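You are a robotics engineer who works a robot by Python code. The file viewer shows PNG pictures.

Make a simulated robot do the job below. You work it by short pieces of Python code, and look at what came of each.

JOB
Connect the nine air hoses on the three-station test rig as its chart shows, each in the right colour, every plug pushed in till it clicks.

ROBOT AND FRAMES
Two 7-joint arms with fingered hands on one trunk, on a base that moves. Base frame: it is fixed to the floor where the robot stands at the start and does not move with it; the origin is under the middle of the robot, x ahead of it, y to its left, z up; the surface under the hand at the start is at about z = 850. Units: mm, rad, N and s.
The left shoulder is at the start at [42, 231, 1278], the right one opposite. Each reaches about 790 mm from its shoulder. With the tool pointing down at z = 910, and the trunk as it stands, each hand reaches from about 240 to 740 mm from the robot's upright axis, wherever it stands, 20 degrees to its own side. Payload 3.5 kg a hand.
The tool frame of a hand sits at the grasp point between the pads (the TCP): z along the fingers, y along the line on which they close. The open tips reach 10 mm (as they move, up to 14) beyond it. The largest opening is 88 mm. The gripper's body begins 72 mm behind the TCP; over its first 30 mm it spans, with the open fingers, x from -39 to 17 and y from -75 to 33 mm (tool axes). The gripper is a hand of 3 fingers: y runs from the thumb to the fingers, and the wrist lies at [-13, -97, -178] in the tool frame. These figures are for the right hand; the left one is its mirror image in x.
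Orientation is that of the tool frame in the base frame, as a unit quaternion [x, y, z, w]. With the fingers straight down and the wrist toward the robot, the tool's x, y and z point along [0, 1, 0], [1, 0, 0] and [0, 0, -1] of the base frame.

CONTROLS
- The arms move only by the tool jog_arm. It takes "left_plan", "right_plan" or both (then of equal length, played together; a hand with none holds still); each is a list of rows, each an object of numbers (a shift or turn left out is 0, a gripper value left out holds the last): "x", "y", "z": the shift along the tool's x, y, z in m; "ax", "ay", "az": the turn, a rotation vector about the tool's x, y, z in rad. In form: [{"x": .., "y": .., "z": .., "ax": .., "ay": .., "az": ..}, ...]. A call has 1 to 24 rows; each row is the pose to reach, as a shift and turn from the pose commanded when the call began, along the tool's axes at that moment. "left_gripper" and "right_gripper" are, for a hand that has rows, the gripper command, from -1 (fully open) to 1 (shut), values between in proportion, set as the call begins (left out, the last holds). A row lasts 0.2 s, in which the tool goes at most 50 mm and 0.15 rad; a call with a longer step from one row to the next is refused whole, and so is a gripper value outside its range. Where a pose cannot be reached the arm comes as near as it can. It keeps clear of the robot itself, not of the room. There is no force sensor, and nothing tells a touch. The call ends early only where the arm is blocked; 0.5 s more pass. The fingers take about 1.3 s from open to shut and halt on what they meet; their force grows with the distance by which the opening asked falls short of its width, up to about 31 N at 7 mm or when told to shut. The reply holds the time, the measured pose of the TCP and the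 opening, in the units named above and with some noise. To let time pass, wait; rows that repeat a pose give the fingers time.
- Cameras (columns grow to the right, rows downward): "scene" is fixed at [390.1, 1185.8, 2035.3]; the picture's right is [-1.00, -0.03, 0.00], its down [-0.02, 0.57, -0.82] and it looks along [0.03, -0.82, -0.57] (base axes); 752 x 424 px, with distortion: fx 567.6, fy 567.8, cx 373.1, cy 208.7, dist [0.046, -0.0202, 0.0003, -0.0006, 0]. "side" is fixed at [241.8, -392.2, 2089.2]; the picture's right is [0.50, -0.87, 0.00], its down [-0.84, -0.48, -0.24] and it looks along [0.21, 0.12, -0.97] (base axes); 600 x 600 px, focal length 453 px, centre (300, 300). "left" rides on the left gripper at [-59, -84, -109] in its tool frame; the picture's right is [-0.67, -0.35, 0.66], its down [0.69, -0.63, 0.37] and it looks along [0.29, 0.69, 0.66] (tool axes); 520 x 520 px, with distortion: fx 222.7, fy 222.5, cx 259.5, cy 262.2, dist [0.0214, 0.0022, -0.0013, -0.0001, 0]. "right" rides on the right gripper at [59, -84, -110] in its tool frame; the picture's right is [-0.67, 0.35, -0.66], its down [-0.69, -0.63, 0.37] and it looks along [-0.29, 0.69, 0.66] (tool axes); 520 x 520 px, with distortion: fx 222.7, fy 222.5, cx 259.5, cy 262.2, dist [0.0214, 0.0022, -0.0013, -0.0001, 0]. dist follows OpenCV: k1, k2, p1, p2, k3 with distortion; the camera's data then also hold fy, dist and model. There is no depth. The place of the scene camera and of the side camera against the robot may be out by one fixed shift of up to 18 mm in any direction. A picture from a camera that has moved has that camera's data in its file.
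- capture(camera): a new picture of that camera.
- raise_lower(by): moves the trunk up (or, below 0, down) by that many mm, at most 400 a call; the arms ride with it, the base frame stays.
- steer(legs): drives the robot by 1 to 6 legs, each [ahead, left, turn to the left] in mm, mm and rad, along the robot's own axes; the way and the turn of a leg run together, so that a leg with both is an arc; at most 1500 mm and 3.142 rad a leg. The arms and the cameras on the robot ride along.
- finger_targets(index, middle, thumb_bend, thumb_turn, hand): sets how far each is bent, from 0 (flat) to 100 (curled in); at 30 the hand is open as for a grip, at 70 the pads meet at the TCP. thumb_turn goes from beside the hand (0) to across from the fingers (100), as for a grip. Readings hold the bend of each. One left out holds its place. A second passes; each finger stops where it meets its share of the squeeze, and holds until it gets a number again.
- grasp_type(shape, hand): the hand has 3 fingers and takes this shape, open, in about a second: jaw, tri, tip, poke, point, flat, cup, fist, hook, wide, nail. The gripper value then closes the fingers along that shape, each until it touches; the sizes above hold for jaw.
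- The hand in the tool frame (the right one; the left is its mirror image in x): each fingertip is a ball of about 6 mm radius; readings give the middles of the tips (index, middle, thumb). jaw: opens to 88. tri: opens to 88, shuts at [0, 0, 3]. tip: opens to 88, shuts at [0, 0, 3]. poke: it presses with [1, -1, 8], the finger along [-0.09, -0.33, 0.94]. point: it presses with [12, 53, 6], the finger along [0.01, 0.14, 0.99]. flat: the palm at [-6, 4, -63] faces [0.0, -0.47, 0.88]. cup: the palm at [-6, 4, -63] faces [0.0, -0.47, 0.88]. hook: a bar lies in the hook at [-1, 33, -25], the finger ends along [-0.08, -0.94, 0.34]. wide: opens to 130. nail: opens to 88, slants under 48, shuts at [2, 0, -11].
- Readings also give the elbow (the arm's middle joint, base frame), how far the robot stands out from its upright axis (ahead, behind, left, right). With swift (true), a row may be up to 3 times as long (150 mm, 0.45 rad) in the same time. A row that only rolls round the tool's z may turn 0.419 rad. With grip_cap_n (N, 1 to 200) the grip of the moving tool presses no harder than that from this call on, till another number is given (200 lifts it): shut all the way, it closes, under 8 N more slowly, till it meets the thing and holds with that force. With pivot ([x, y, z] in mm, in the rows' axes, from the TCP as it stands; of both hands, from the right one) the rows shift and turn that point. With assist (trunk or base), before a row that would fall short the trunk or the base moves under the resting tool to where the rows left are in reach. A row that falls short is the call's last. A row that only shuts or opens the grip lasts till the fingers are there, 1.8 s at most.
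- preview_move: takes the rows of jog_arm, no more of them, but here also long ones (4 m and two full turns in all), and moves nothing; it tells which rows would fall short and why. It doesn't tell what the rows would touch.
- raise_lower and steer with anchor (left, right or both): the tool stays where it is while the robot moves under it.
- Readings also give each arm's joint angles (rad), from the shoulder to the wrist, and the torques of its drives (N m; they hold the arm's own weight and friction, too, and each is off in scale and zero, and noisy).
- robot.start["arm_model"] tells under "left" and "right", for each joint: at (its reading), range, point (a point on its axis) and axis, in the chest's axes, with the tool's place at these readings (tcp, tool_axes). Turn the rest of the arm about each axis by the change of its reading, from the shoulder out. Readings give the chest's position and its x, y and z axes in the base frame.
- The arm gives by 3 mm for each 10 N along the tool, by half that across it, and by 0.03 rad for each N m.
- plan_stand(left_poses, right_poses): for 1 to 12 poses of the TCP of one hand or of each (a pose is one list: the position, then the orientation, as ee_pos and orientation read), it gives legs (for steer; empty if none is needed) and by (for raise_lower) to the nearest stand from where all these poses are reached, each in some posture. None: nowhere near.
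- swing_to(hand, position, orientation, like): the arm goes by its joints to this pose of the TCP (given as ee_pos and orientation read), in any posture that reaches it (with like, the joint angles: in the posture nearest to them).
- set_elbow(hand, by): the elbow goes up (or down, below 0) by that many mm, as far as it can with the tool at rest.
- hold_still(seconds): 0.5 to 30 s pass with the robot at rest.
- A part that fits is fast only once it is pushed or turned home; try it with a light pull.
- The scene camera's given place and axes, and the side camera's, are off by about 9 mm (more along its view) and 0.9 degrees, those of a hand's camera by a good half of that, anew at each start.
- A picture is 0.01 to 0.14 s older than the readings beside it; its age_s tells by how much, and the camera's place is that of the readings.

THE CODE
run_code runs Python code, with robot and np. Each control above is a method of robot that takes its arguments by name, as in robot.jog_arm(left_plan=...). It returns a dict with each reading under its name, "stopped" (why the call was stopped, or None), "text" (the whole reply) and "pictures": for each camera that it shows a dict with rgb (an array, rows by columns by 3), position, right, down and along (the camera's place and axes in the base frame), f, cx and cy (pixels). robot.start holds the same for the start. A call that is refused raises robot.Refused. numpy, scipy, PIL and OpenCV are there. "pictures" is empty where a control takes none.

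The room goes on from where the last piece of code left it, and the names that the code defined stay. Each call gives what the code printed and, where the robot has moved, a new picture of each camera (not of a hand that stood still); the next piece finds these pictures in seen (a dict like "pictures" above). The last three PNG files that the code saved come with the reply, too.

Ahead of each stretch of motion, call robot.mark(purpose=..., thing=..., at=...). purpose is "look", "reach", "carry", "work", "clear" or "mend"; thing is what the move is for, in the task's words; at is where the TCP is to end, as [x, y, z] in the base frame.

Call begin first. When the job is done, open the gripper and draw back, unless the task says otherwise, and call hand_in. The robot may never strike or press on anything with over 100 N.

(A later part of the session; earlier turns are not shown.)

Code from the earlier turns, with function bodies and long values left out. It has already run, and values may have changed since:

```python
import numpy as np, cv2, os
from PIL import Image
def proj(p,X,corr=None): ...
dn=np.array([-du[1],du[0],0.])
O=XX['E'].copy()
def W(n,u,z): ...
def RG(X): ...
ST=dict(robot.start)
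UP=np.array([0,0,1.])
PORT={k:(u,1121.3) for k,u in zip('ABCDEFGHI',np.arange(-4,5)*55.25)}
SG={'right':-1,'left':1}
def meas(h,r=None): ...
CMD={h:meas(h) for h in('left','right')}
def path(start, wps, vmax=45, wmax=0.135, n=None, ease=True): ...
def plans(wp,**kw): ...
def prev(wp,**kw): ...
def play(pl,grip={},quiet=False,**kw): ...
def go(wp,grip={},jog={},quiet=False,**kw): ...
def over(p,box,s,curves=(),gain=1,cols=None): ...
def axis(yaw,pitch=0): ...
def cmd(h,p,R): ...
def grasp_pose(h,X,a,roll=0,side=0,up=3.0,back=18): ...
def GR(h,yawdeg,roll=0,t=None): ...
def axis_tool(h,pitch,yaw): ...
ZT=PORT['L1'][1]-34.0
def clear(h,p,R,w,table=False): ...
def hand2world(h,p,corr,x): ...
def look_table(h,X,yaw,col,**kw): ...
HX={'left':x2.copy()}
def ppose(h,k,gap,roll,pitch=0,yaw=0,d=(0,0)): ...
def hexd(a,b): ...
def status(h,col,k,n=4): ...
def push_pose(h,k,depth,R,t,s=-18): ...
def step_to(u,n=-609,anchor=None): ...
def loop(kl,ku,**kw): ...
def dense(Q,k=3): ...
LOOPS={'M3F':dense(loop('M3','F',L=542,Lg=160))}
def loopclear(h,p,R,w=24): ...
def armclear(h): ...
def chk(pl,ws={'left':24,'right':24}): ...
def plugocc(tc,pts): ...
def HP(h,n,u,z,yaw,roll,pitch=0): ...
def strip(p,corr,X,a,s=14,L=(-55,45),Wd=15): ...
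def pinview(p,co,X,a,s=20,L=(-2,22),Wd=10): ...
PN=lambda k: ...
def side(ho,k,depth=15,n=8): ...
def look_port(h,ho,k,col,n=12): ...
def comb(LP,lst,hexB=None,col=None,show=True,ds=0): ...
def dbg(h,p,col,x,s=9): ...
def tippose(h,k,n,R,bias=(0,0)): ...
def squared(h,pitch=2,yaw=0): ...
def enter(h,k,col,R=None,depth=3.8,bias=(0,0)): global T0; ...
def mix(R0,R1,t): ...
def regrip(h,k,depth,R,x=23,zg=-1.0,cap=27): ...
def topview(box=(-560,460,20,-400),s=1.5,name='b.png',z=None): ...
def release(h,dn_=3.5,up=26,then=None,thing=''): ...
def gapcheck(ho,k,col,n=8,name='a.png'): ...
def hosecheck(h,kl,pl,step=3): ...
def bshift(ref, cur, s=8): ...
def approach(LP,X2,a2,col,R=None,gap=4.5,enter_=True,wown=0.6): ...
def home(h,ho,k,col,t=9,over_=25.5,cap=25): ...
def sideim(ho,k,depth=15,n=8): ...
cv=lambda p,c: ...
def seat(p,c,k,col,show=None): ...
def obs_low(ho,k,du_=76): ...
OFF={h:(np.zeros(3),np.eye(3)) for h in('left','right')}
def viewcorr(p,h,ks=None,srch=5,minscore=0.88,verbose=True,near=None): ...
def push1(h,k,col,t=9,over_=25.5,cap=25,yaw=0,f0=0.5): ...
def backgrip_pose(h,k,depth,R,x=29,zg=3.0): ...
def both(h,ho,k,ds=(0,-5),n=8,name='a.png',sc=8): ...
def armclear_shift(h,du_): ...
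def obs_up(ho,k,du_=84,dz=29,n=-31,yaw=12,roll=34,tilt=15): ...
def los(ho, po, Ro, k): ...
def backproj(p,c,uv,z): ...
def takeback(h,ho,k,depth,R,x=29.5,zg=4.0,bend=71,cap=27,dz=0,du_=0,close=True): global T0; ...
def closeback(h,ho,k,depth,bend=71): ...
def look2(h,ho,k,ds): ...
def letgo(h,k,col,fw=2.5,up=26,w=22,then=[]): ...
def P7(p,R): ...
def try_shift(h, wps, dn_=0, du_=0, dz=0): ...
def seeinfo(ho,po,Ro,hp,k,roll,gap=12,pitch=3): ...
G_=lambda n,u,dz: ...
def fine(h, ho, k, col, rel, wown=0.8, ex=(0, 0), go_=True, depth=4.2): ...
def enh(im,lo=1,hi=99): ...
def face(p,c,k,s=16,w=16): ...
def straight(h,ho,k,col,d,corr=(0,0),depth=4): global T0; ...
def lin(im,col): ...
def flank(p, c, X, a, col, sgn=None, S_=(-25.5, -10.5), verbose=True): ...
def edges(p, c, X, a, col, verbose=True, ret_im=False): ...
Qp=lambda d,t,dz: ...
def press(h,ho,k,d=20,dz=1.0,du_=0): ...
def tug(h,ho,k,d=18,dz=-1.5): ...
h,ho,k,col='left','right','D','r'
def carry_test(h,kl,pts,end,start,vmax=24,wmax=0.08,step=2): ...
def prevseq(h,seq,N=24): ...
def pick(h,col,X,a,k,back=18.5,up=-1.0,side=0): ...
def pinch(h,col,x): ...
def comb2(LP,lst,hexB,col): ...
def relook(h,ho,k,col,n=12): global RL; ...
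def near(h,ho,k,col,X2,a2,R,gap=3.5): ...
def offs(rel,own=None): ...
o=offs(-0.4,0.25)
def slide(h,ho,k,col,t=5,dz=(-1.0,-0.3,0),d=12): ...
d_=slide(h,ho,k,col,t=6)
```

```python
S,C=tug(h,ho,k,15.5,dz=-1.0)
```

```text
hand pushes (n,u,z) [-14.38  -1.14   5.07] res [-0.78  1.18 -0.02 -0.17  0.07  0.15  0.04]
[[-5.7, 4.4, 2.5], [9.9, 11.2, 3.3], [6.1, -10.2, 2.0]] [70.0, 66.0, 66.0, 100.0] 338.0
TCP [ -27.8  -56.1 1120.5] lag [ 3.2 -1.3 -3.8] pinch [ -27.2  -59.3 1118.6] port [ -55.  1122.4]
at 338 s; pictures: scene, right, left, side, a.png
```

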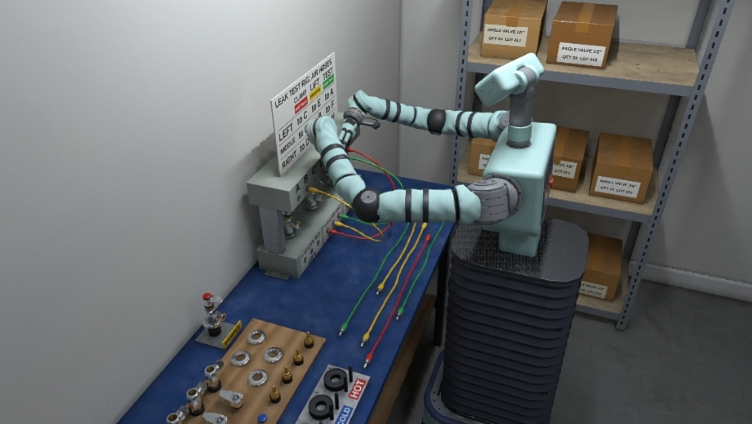

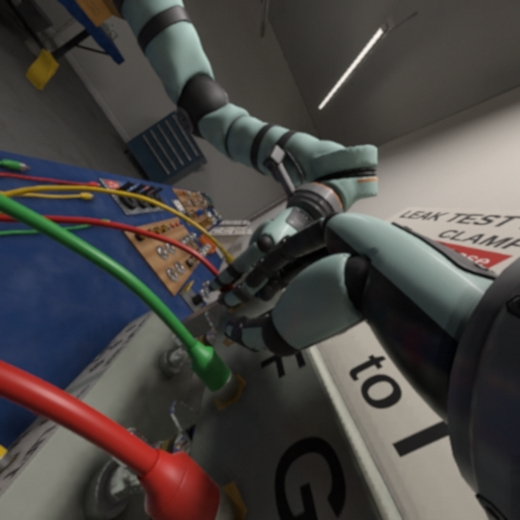

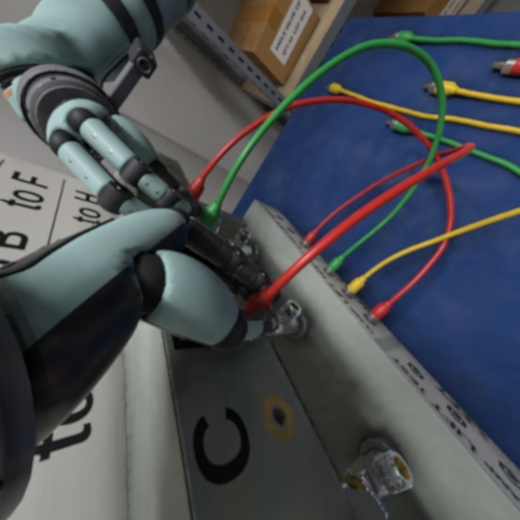

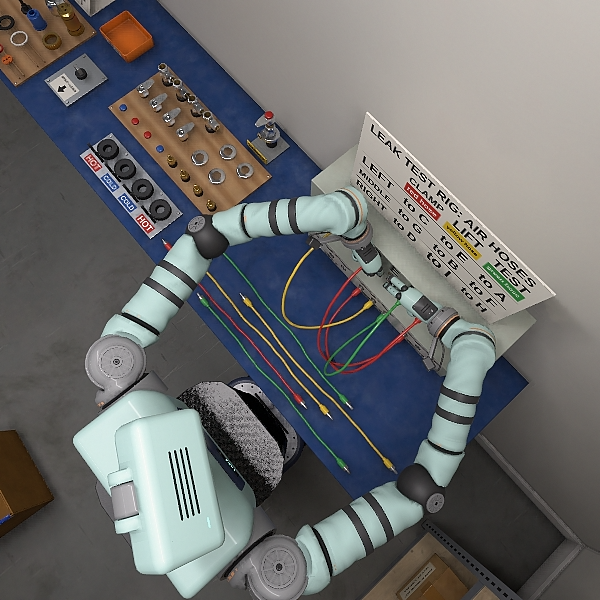

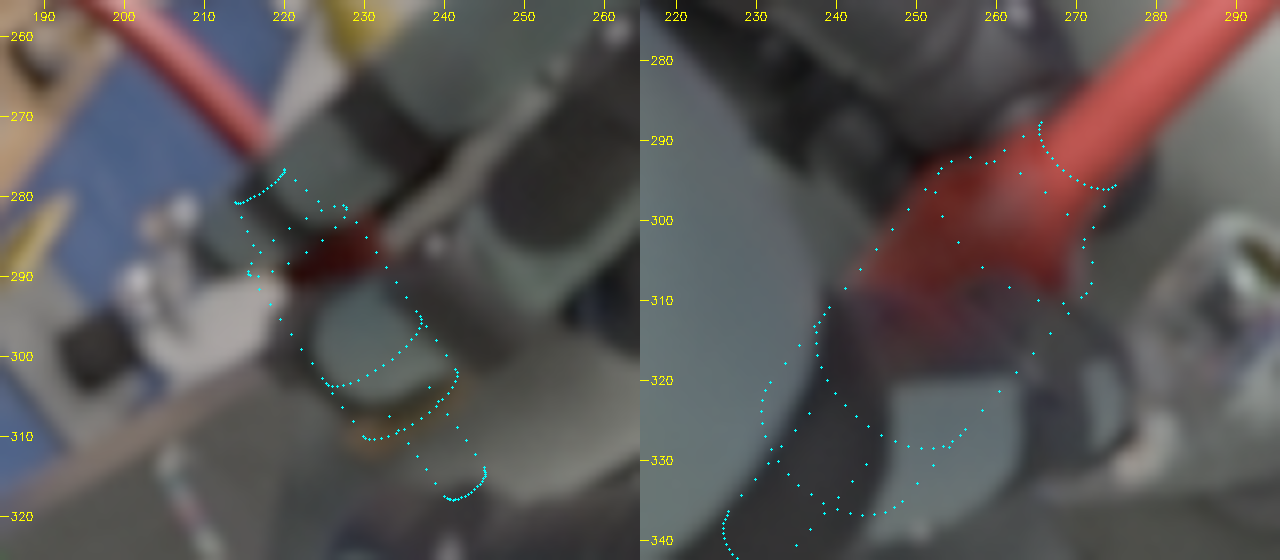

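```python
letgo(h,k,col,w=21.5,fw=3)
q,co=gapcheck(ho,k,col); seat(q,co,k,col)
LOOPS['R1D']=dense(loop('R1','D',L=542,Lg=160))
P=topview((-560,400,20,-400),1.6)
print(seeinfo('right',*meas('right'),'left','L3',12))
pts=proj(q,np.array([W(n_,*PORT[kk]) for kk in('L3','L2','L1') for n_ in(0,-12,-27,-45,-63)]),co)
Image.fromarray(over(q,(40,280,240,460),4,[pts],1.3,[(0,255,255)])).save('t.png')
```

```text
D right shoulder n -1.08 lat [-0.5  0.9] [1.1 1.8] dist 244.0 behind 21.0 rms 0.83
{'cam': array([ -88.,  164., 1187.]), 'd': 421, 'px': array([ 95., 356.]), 'occ': array([23.3, 23.3, 20.6, 15.9, -0. , -3. ]), 'sin': 0.99, 'clr': (9.1, 'plugF', 't'), 'loop': (17, 'M3F', 't'), 'los': (5.4, 'M1G')}
at 339 s; pictures: scene, left, side, a.png, b.png, t.png
```

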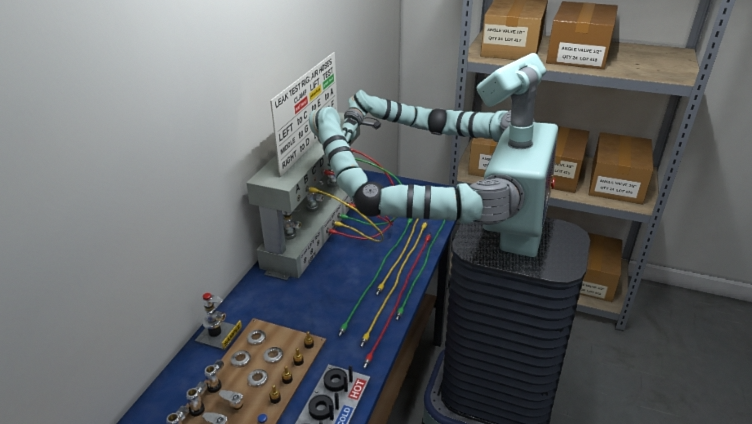

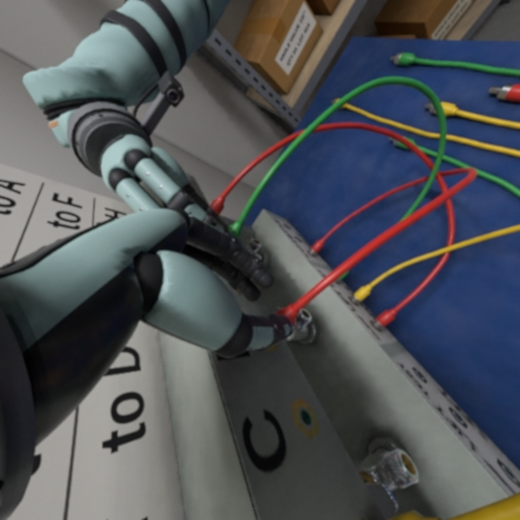

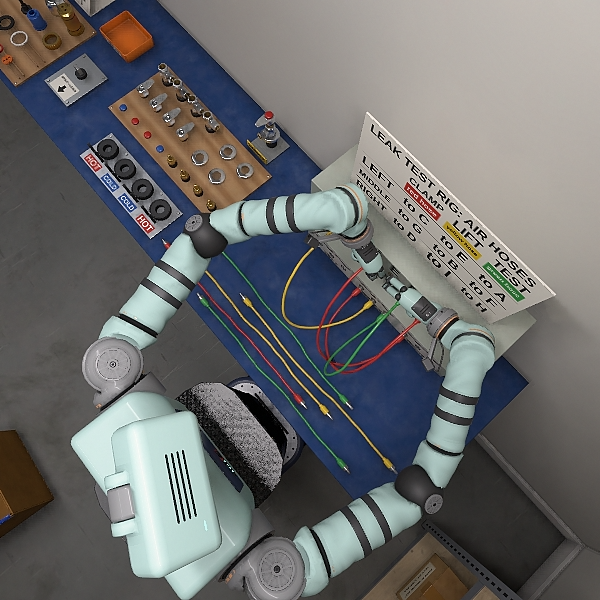

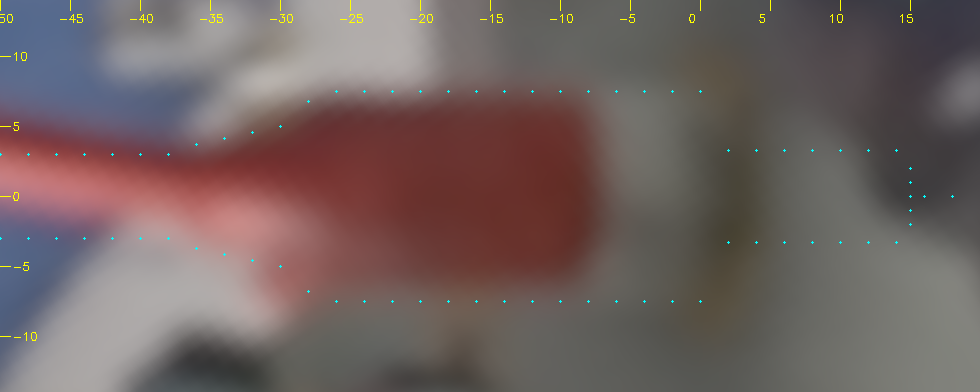

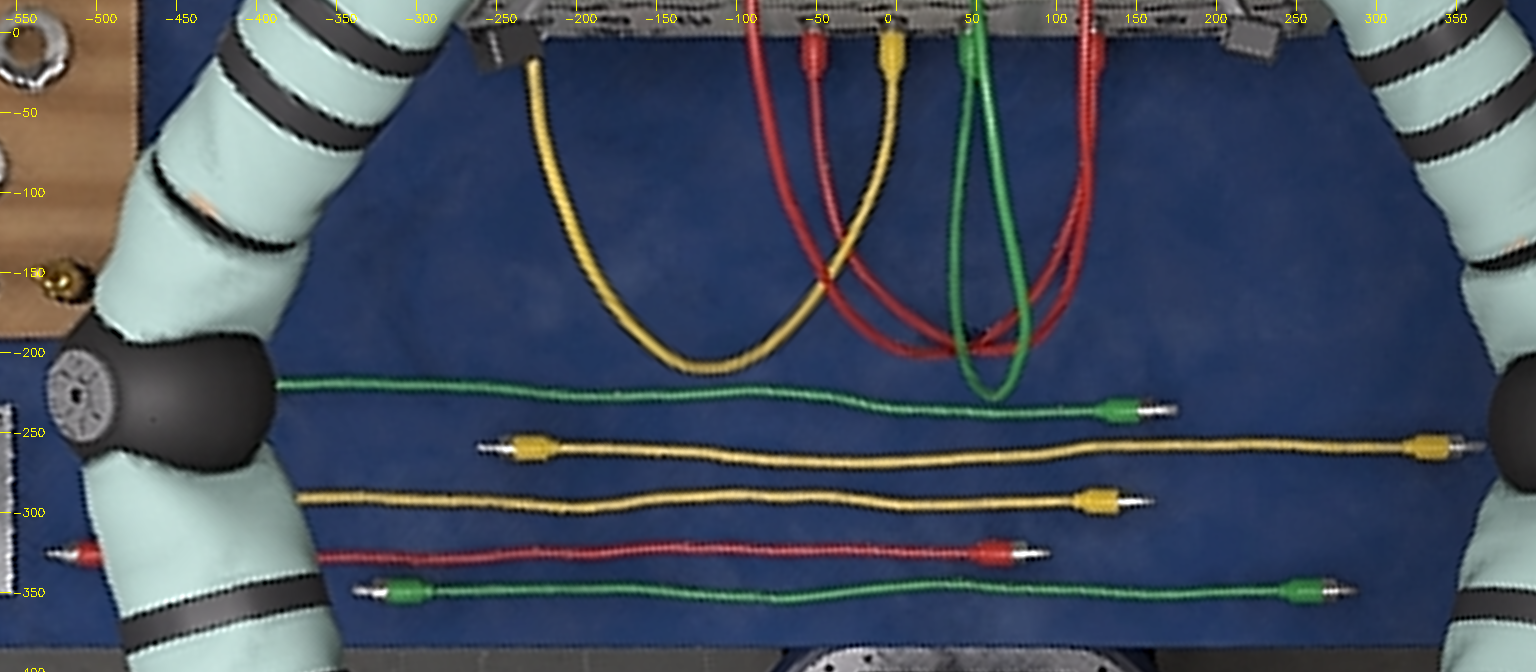

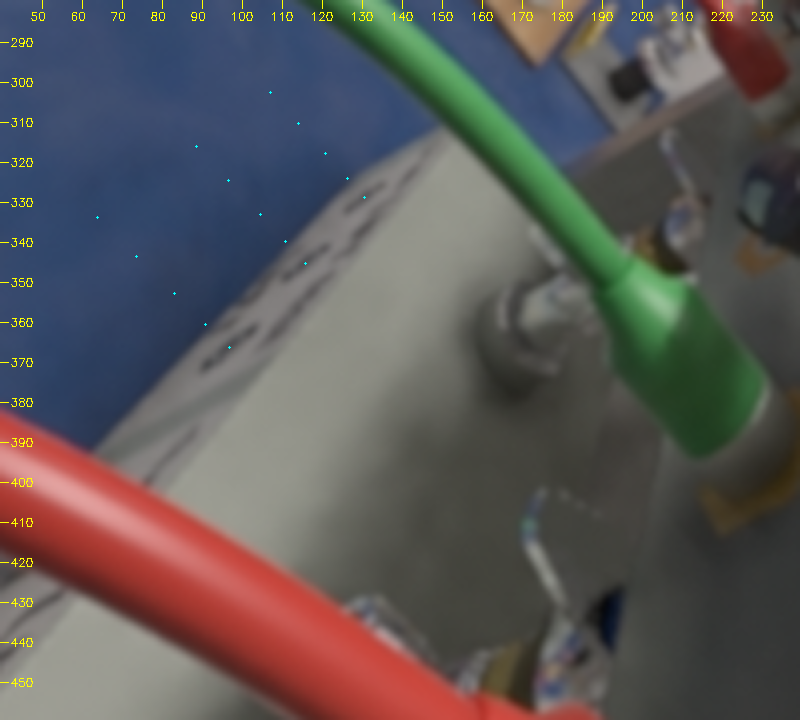

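```python
h,ho,k,col='left','right','L3','g'
Xf=W(-219,-438.5,ZT+7.5); af=axis(np.radians(90)); gp,gR=grasp_pose(h,Xf,af,roll=2,side=0,up=-0.8,back=18.5)
OFF[h]=(np.zeros(3),np.eye(3)); HX[h]=np.array([19.6,-2.0,1.0,0,-0.03])
reachL=[(W(-66,-120,1192),GR(h,8,-4,9)),(W(-125,-295,1140),GR(h,42,0,5)),(W(-200,-405,975),GR(h,80,2,1)),(gp+30*UP,gR)]
ptsL=[(-205,-432,876,88,3,2),(-140,-370,886,76,5,4),(-90,-255,887,48,8,4),(-62,-165,887,22,11,4),(-42,-127,886.5,5,12,4)]
W_=[HP(h,*p_) for p_ in ptsL]+[ppose(h,k,12,12,3)]
prevseq(h,reachL+[(gp,gR)]+W_)
pl2={h:path((gp,gR),W_,vmax=26,wmax=0.09)}; print(min((clear(h,p,R,9)[0],i) for i,(p,R) in enumerate(pl2[h])),min((loopclear(h,p,R,9)[0],i) for i,(p,R) in enumerate(pl2[h])),len(pl2[h]))
print(clear(h,*ppose(h,k,-10,12,2),9)[:3],loopclear(h,*ppose(h,k,-10,12,2),9))
wp={h:reachL}; pl=plans(wp,vmax=42); chk(pl); r=prev(wp,vmax=42)
```

```text
every row is in reach
((25.3, 'beam', 'w'), 20) ((50, 'M1G', 'f'), 20) 21
[(6.5, 'base', 'f'), (14.9, 'beam', 'w'), (18.2, 'colL', 'w')] [(51, 'M1G', 'f'), (72, 'M2B', 'w'), (146, 'M3F', 'f'), (156, 'R1D', 'p')]
left least clearance ((23.0, 'plugD', 'f'), 0) of 16
hand gap 37.7
left loops ((26, 'R1D', 'f'), 0)
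16 every row is in reach
left fingertips at the last pose, as now bent (base frame): [[533.0, 27.0, 888.0], [538.0, 40.0, 887.0], [503.0, 43.0, 887.0]]
at 339 s; pictures: scene, side
```

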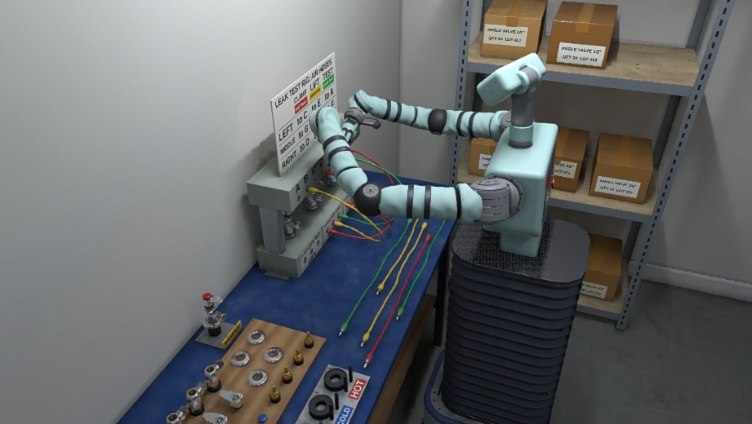

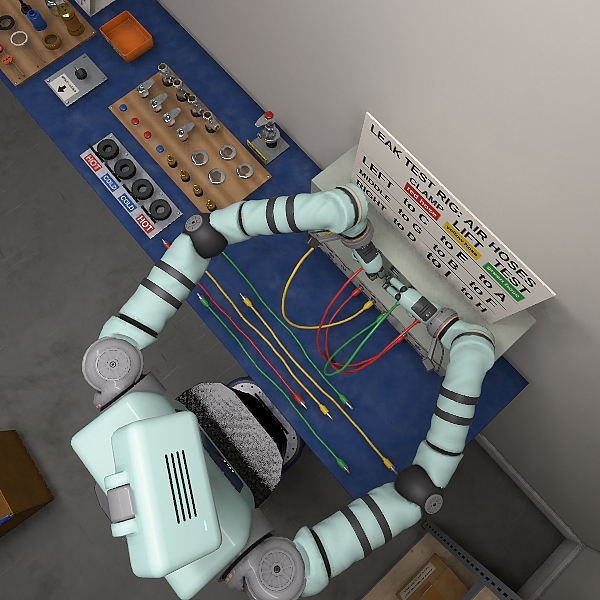

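```python
robot.mark(purpose='reach',thing='left plug of the nearest green hose',at=[float(v) for v in gp])
play(pl)
f,p,c,im=look_table(h,Xf,np.radians(90),col); Image.fromarray(im).save('a.png')
```

```text
left nuz [-220.  -421.3  889. ] err [-1.  -1.3 -0. ] rot(mrad) [-0. -0.  3.] w 20.9 q [0.0, 1.684, -0.539, 2.021, 0.787, -0.529, 1.211] elbow [-548. -513. 1228.]
right nuz [ -32.5   28.  1156.9] err [-1.5 -1.   1.5] rot(mrad) [-3. -1. -5.] w 24.4 q [1.285, 0.567, -0.625, 1.117, 2.482, -1.36, -0.845] elbow [-271.  341. 1164.]
clock 343.2 chest [-612.1   24.9 1215.2]
left sock {'L1': 0.96} shift [ 0.38 -0.58  0.38] [-0.33 -1.13 -1.05] res 0.1
left actual [-221.01 -419.84  888.04] off [-2.04  0.16 -0.99] [-0.62 -1.12  5.23]
plug [-220.28 -437.53] yaw deg 88.6 rms 1.41
at 343 s; pictures: scene, left, side, a.png
```

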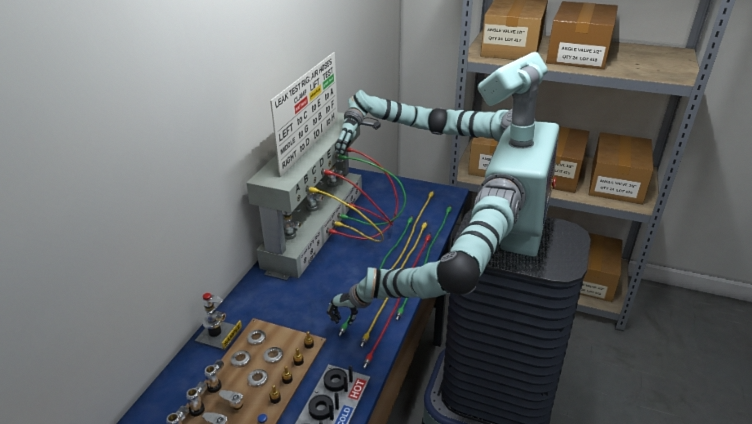

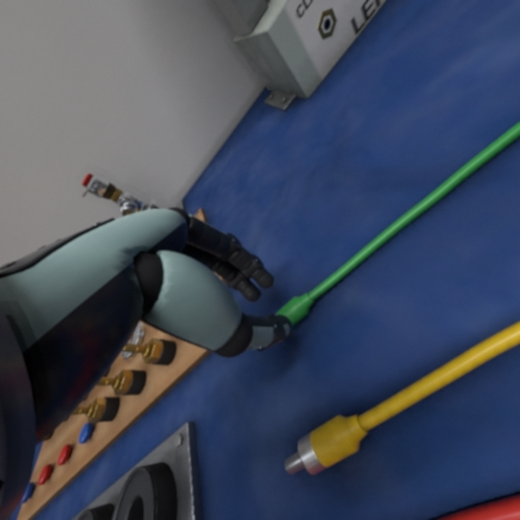

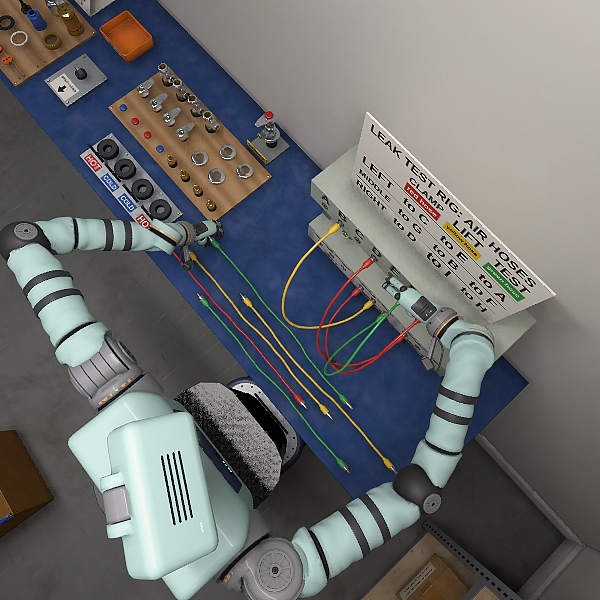

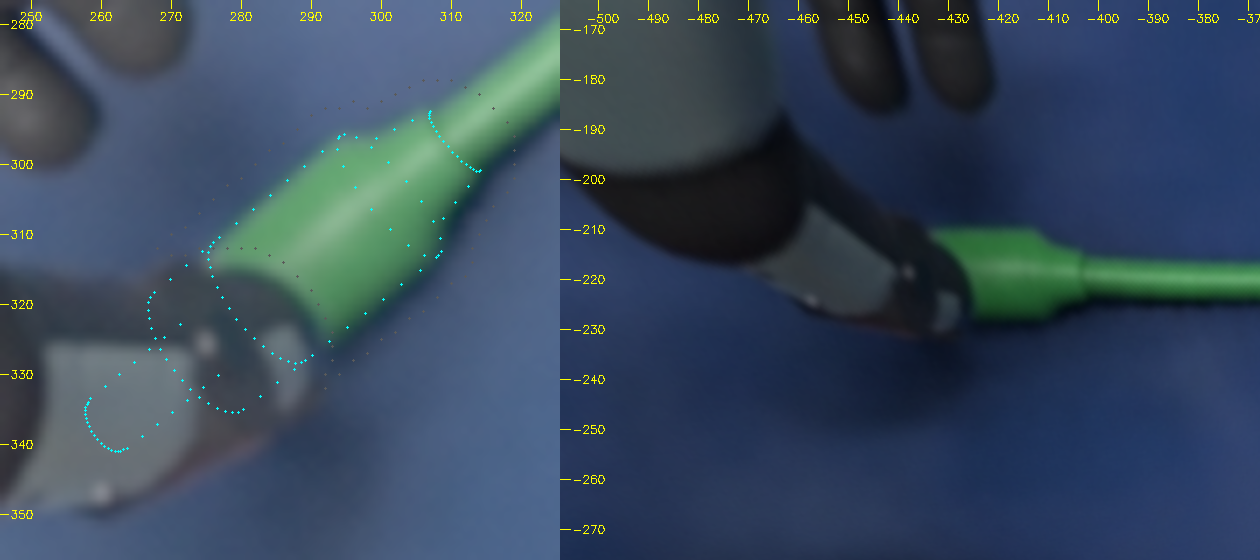

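```python
x=pick(h,col,f[0],axis(np.radians(89)),k); print(x)
```

```text
no sockets
left actual [-219.62 -419.24  861.41] off [-1.09 -0.04  1.6 ] [-2.6  -4.18  9.03]
left shoulder [17.91  0.71  2.3 ] pitch,yaw [1.32 2.72] +- [1.15 0.93] at s=-18 [-0.07 -0.14  1.89] rms 0.65
tips [[-5.1, 15.9, 2.6], [8.9, 15.7, 3.9], [-0.1, -17.6, 3.2]]
t 346.1 w 9.6 [[-4.2, 11.5, 3.0], [9.4, 8.5, 3.3], [0.3, -10.9, 1.7]]
left shoulder [19.51  0.34  3.79] pitch,yaw [ 3.01 -0.22] +- [0.61 0.49] at s=-18 [1.54 0.41 2.84] rms 0.6
[19.51  0.34  3.79  0.05 -0.  ]
at 346 s; pictures: scene, left, side, a.png, t.png
```

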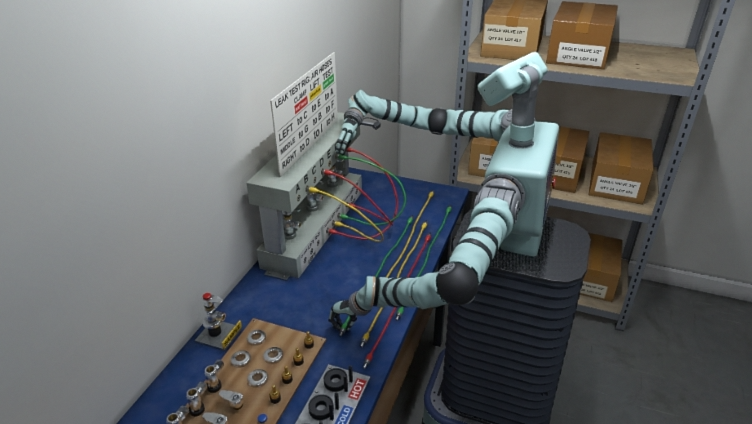

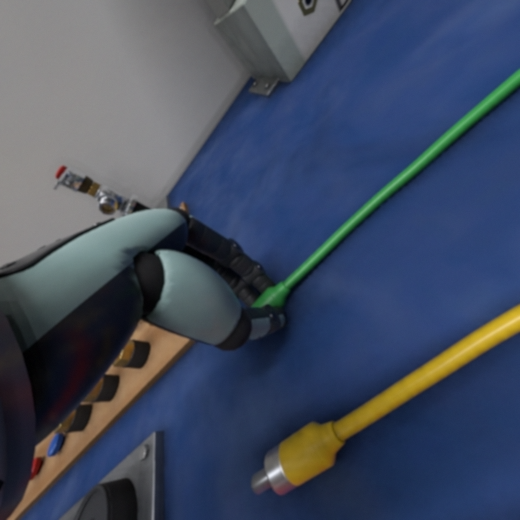

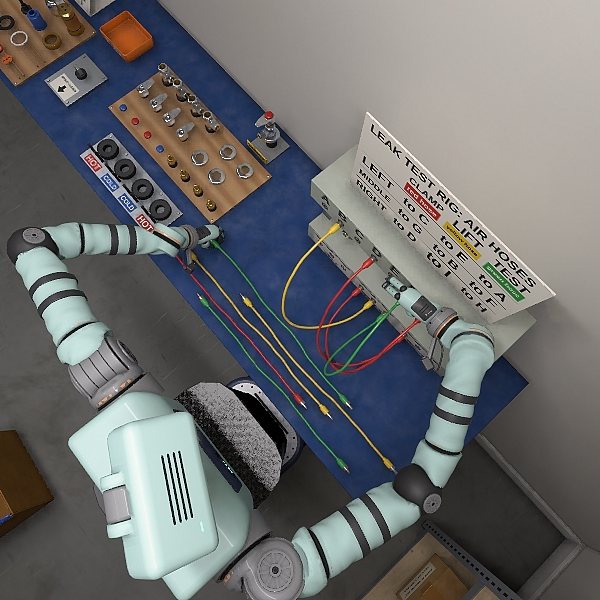

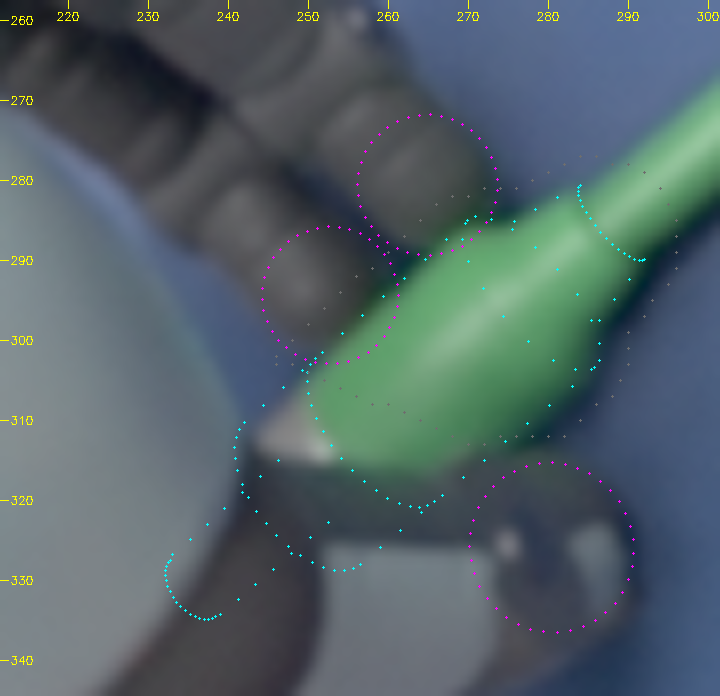

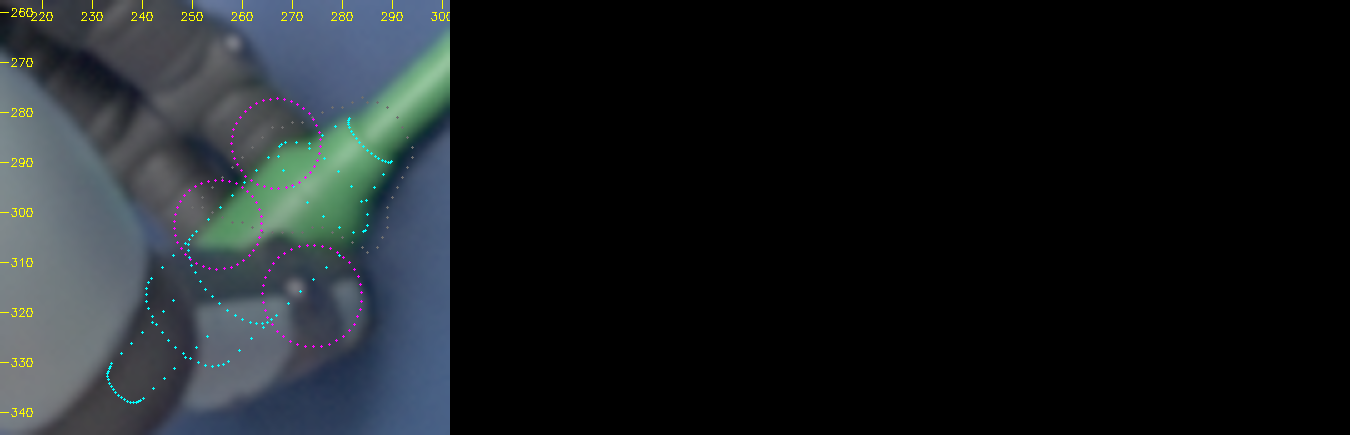

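```python
HX[h]=np.array([19.3,-1.2,1.6,0.0,-0.04]); OFF[h]=(np.zeros(3),np.eye(3))
W_=[HP(h,*p_) for p_ in ptsL]+[ppose(h,k,12,12,3)]
wp={h:W_}; pl=plans(wp,vmax=26,wmax=0.09); chk(pl,{'left':9,'right':24})
robot.mark(purpose='carry',thing='green hose plug to port '+PN(k),at=[float(v) for v in W_[-1][0]])
play(pl)
LP=look_port(h,ho,k,col,n=18); print(ST[h+'_fingertips'],ST['clock']); _=edges(LP['S'][h],LP['c'],LP['X'],LP['a'],col)
```

```text
left least clearance ((24.2, 'beam', 'w'), 20) of 21
hand gap 219.2
left loops ((51, 'M1G', 'f'), 20)
left nuz [ -46.5 -120.7  889. ] err [-0.2  1.2  2.8] rot(mrad) [-4.  0.  8.] w 8.8 q [1.007, 0.686, -0.881, 0.986, 2.381, -1.367, -1.089] elbow [-311. -338. 1098.]
right nuz [ -32.8   28.5 1157.2] err [-1.8 -0.5  1.8] rot(mrad) [-3.  1. -5.] w 24.4 q [1.283, 0.571, -0.625, 1.127, 2.478, -1.354, -0.841] elbow [-274.  345. 1164.]
clock 350.8 chest [-612.1   23.5 1214.4]
left sock {'H': 0.9, 'I': 0.93, 'L2': 0.98} shift [-0.19 -0.47  0.59] [ 1.02 -0.85  0.8 ] res 0.3
right sock {'L3': 0.96} shift [ 0.17  0.17 -0.11] [-0.59 -0.16 -0.35] res 0.0
left actual [ -46.2  -121.05  889.33] off [0.17 0.87 3.16] [-1.55  2.22  8.47]
tip [ -11.83 -121.42  889.56] port [-122.   886.3] axis [-0.5  3.1]
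left shoulder [20.91 -1.19  0.42] pitch,yaw [-6.24 -2.38] +- [0.52 0.17] at s=-18 [ 3.03 -0.44  2.37] rms 0.64
own-perp change at tip 1.75 e [-0.04  0.65  0.76] cross e [ 0.04  0.73 -0.68]
[[-3.5, 9.0, 2.9], [10.6, 9.6, 2.9], [2.3, -12.6, 1.8]] 350.8
relief mid [-1.27 -1.15 -1.16 -1.08 -0.93] half [2.9 3.2 3.6 3.8 4. ] flank [-1.34 -1.28 -1.23 -1.17 -1.14 -1.12 -1.07 -1.02 -1.04 -1.05 -1.08 -1.02 -0.95 -0.8  -0.63] w [1. 1. 1. 1. 1. 1. 1. 1. 1. 1. 1. 1. 1. 1. 1.]
  flank only: slope 2.1 tip 0.11 | all: slope 0.8 at -20 -1.07 tip -0.58 (toward fingers)
at 351 s; pictures: scene, left, side, a.png
```

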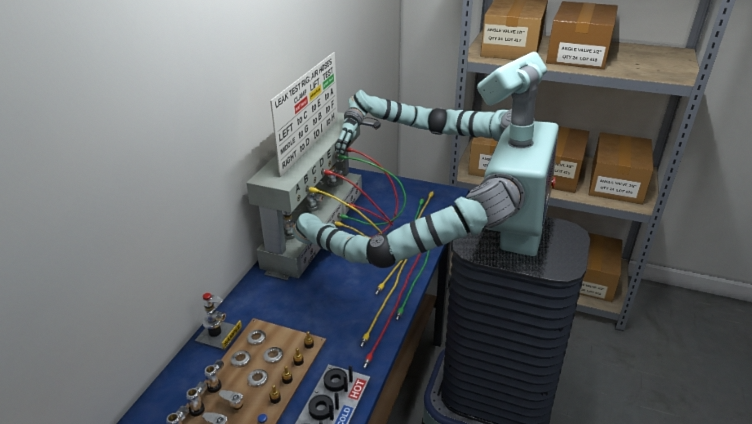

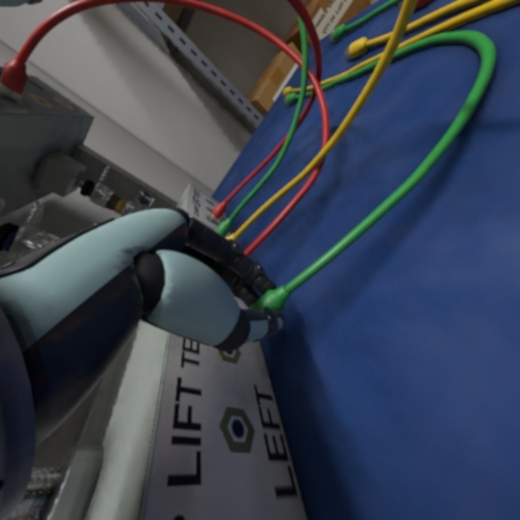

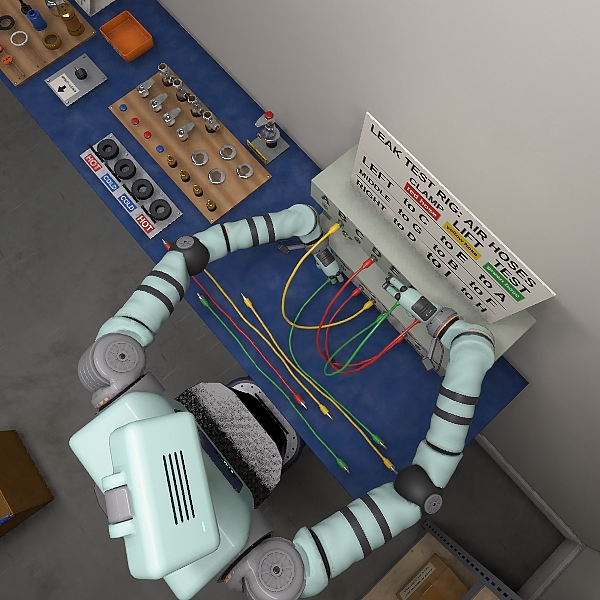

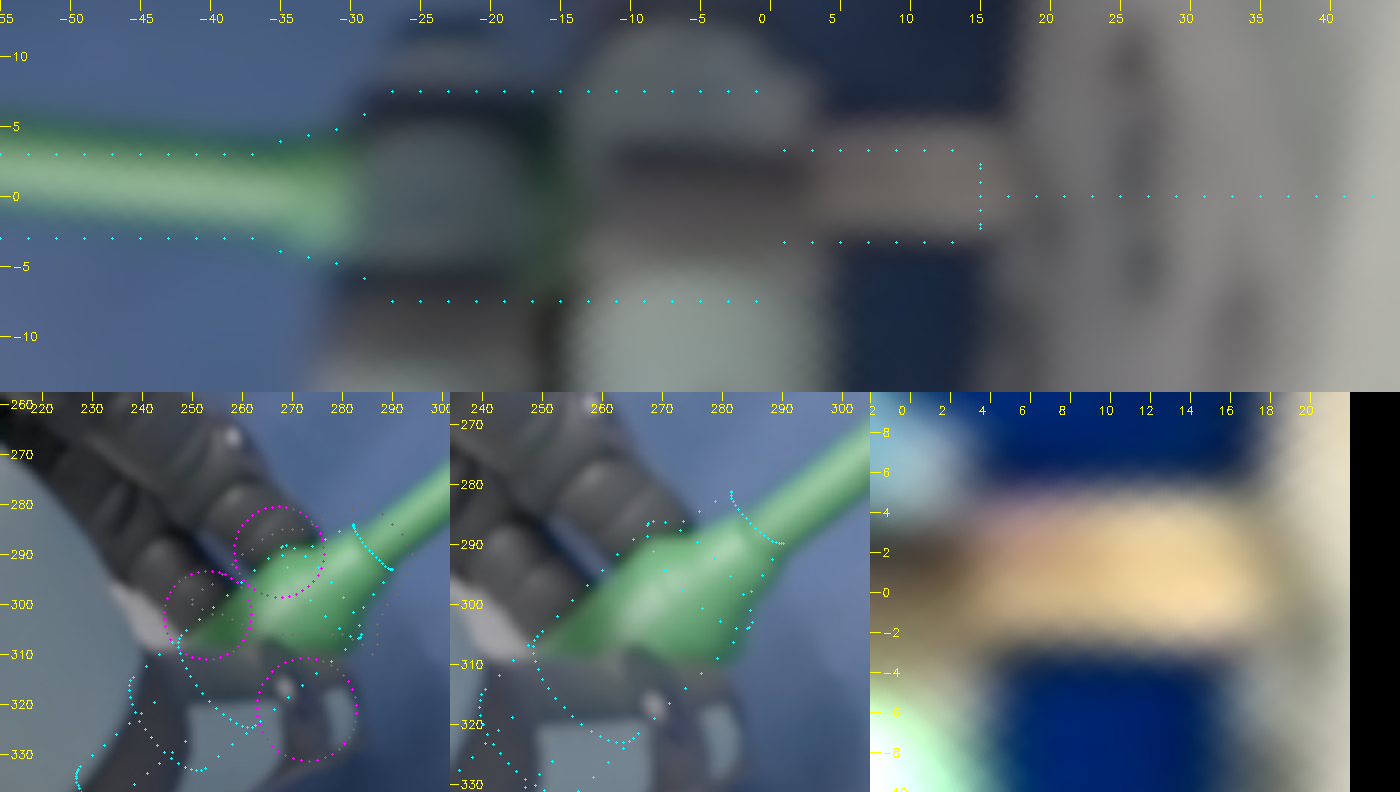

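```python
def lin(im,col):
    r,g,b=im[...,0],im[...,1],im[...,2]
    return {'r':r-g,'g':g-(r+b)/2,'y':(r+g)/2-b}[col]
_=edges(LP['S'][h],LP['c'],LP['X'],LP['a'],col)
X2,a2=comb2(LP,[(-33,0.5),(7,1.15),(13,1.25)],2.1,col)
near(h,ho,k,col,X2,a2,squared(h,2,0))
```

```text
relief mid [-1.62 -1.47 -1.45 -1.39 -1.3 ] half [3.1 3.4 3.7 3.9 4.1] flank [-1.33 -1.27 -1.22 -1.19 -1.19 -1.19 -1.13 -1.04 -1.03 -1.03 -1.06 -1.01 -0.93 -0.78 -0.59] w [1.  1.  1.  1.  1.  1.  1.  1.  1.  1.  1.  1.  1.  1.  0.9]
  flank only: slope 2.2 tip 0.2 | all: slope 1.7 at -20 -1.13 tip -0.11 (toward fingers)
socket predicted 2.29 seen 2.1
relief mid [0.1  0.1  0.14 0.18 0.26] half [3.5 3.8 4.  4.2 4.5] flank [ 0.01  0.02  0.02 -0.01 -0.06 -0.04  0.03  0.02 -0.02 -0.08 -0.12 -0.07  0.    0.14  0.29] w [1.  1.  1.  1.  1.  1.  1.  1.  1.  1.  1.  1.  1.  1.  0.9]
  flank only: slope 0.4 tip 0.22 | all: slope -0.3 at -20 0.03 tip -0.12 (toward fingers)
HX [20.69 -0.75  2.77] [-0.5  0.1] tip [ -10.43 -120.12  888.85] axis [1.7 4.1]
[(6.6, 'base', 'f'), (14.2, 'beam', 'w'), (20.7, 'colL', 'w')]
no sockets
left actual [ -39.55 -122.16  886.84] off [-0.14  0.57  1.88] [1.19 1.96 2.16]
left shoulder [20.77 -0.69  1.23] pitch,yaw [-2.47  0.06] +- [0.52 0.17] at s=-18 [ 2.79 -0.71  2.01] rms 0.62
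relief mid [0.09 0.1  0.14 0.2  0.29] half [3.6 3.8 4.  4.2 4.5] flank [ 0.07  0.09  0.12  0.08  0.06  0.1   0.13  0.09  0.03 -0.05 -0.05 -0.01  0.03  0.11  0.23] w [1.  1.  1.  1.  1.  1.  1.  1.  1.  1.  1.  1.  0.9 0.8 0.7]
  flank only: slope -0.2 tip -0.07 | all: slope -0.3 at -20 0.08 tip -0.12 (toward fingers)
model tip [  -3.73 -122.08  885.04] axis [0.4 2. ] model cross 0.82 toward fingers: edges -1.11 colour fit 0.25 e_f [-0.03  0.67  0.74] e_cross [ 0.02  0.73 -0.68] []
at 353 s; pictures: scene, left, side, b.png, a.png
```

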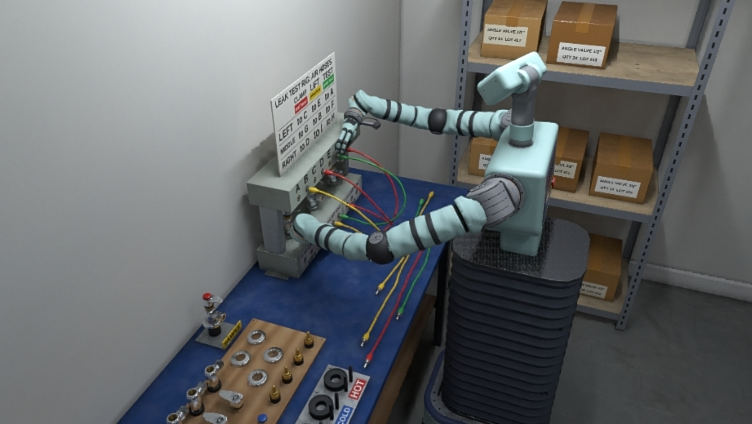

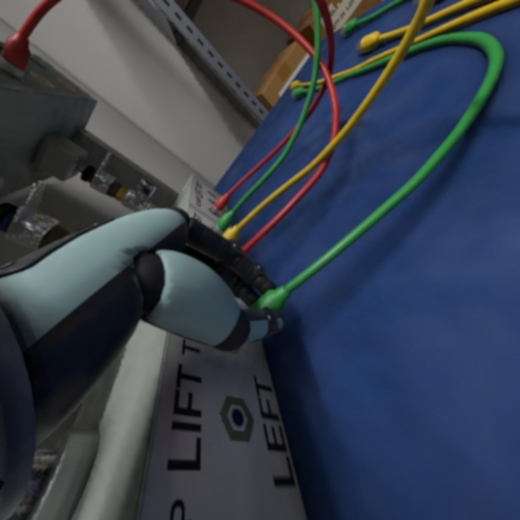

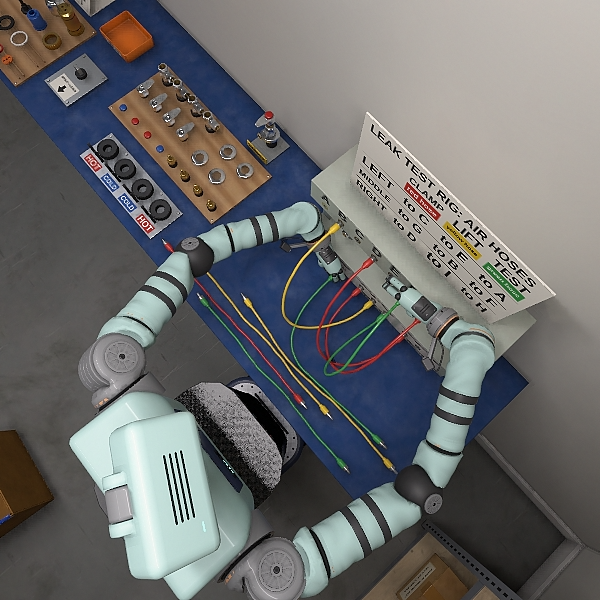

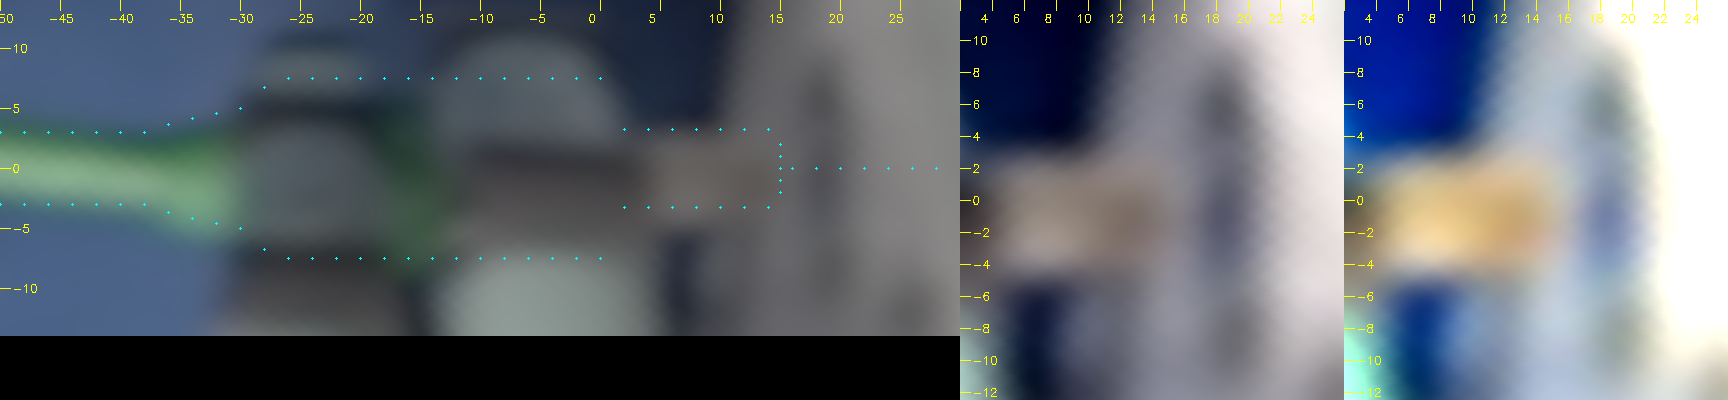

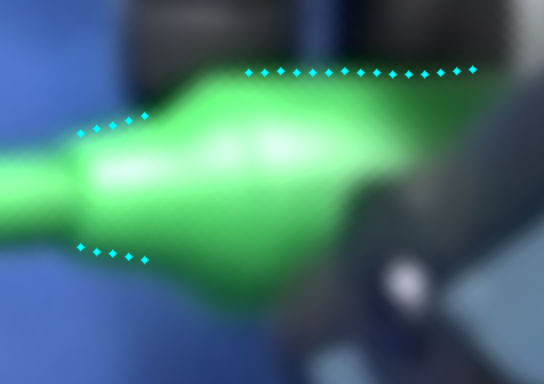

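```python
o=offs(0.25,-1.1); print(o)
x,p,c=straight(h,ho,k,col,RL['gap']+4.2,-o*0.85)
```

```text
[-0.57 -0.97]
left shoulder [20.58 -0.68  0.41] pitch,yaw [-4.76  0.11] +- [0.48 0.17] at s=-18 [ 2.64 -0.71  1.9 ] rms 0.6
hand pushes (n,u,z) [ 2.56 -0.89 -1.48] res [ 0.63 -0.08 -0.44 -0.25  0.03 -0.02 -0.01]
TCP [ -32.2 -122.6  887.2] lag [-0.6 -0.9 -0.4] depth 3.5 tip [-123.1  888.8] w 8.8 [[-3.5, 9.0, 2.9], [10.6, 9.6, 2.9], [2.3, -12.6, 1.8]]
no sockets
at 354 s; pictures: scene, left, side, t.png, a.png
```

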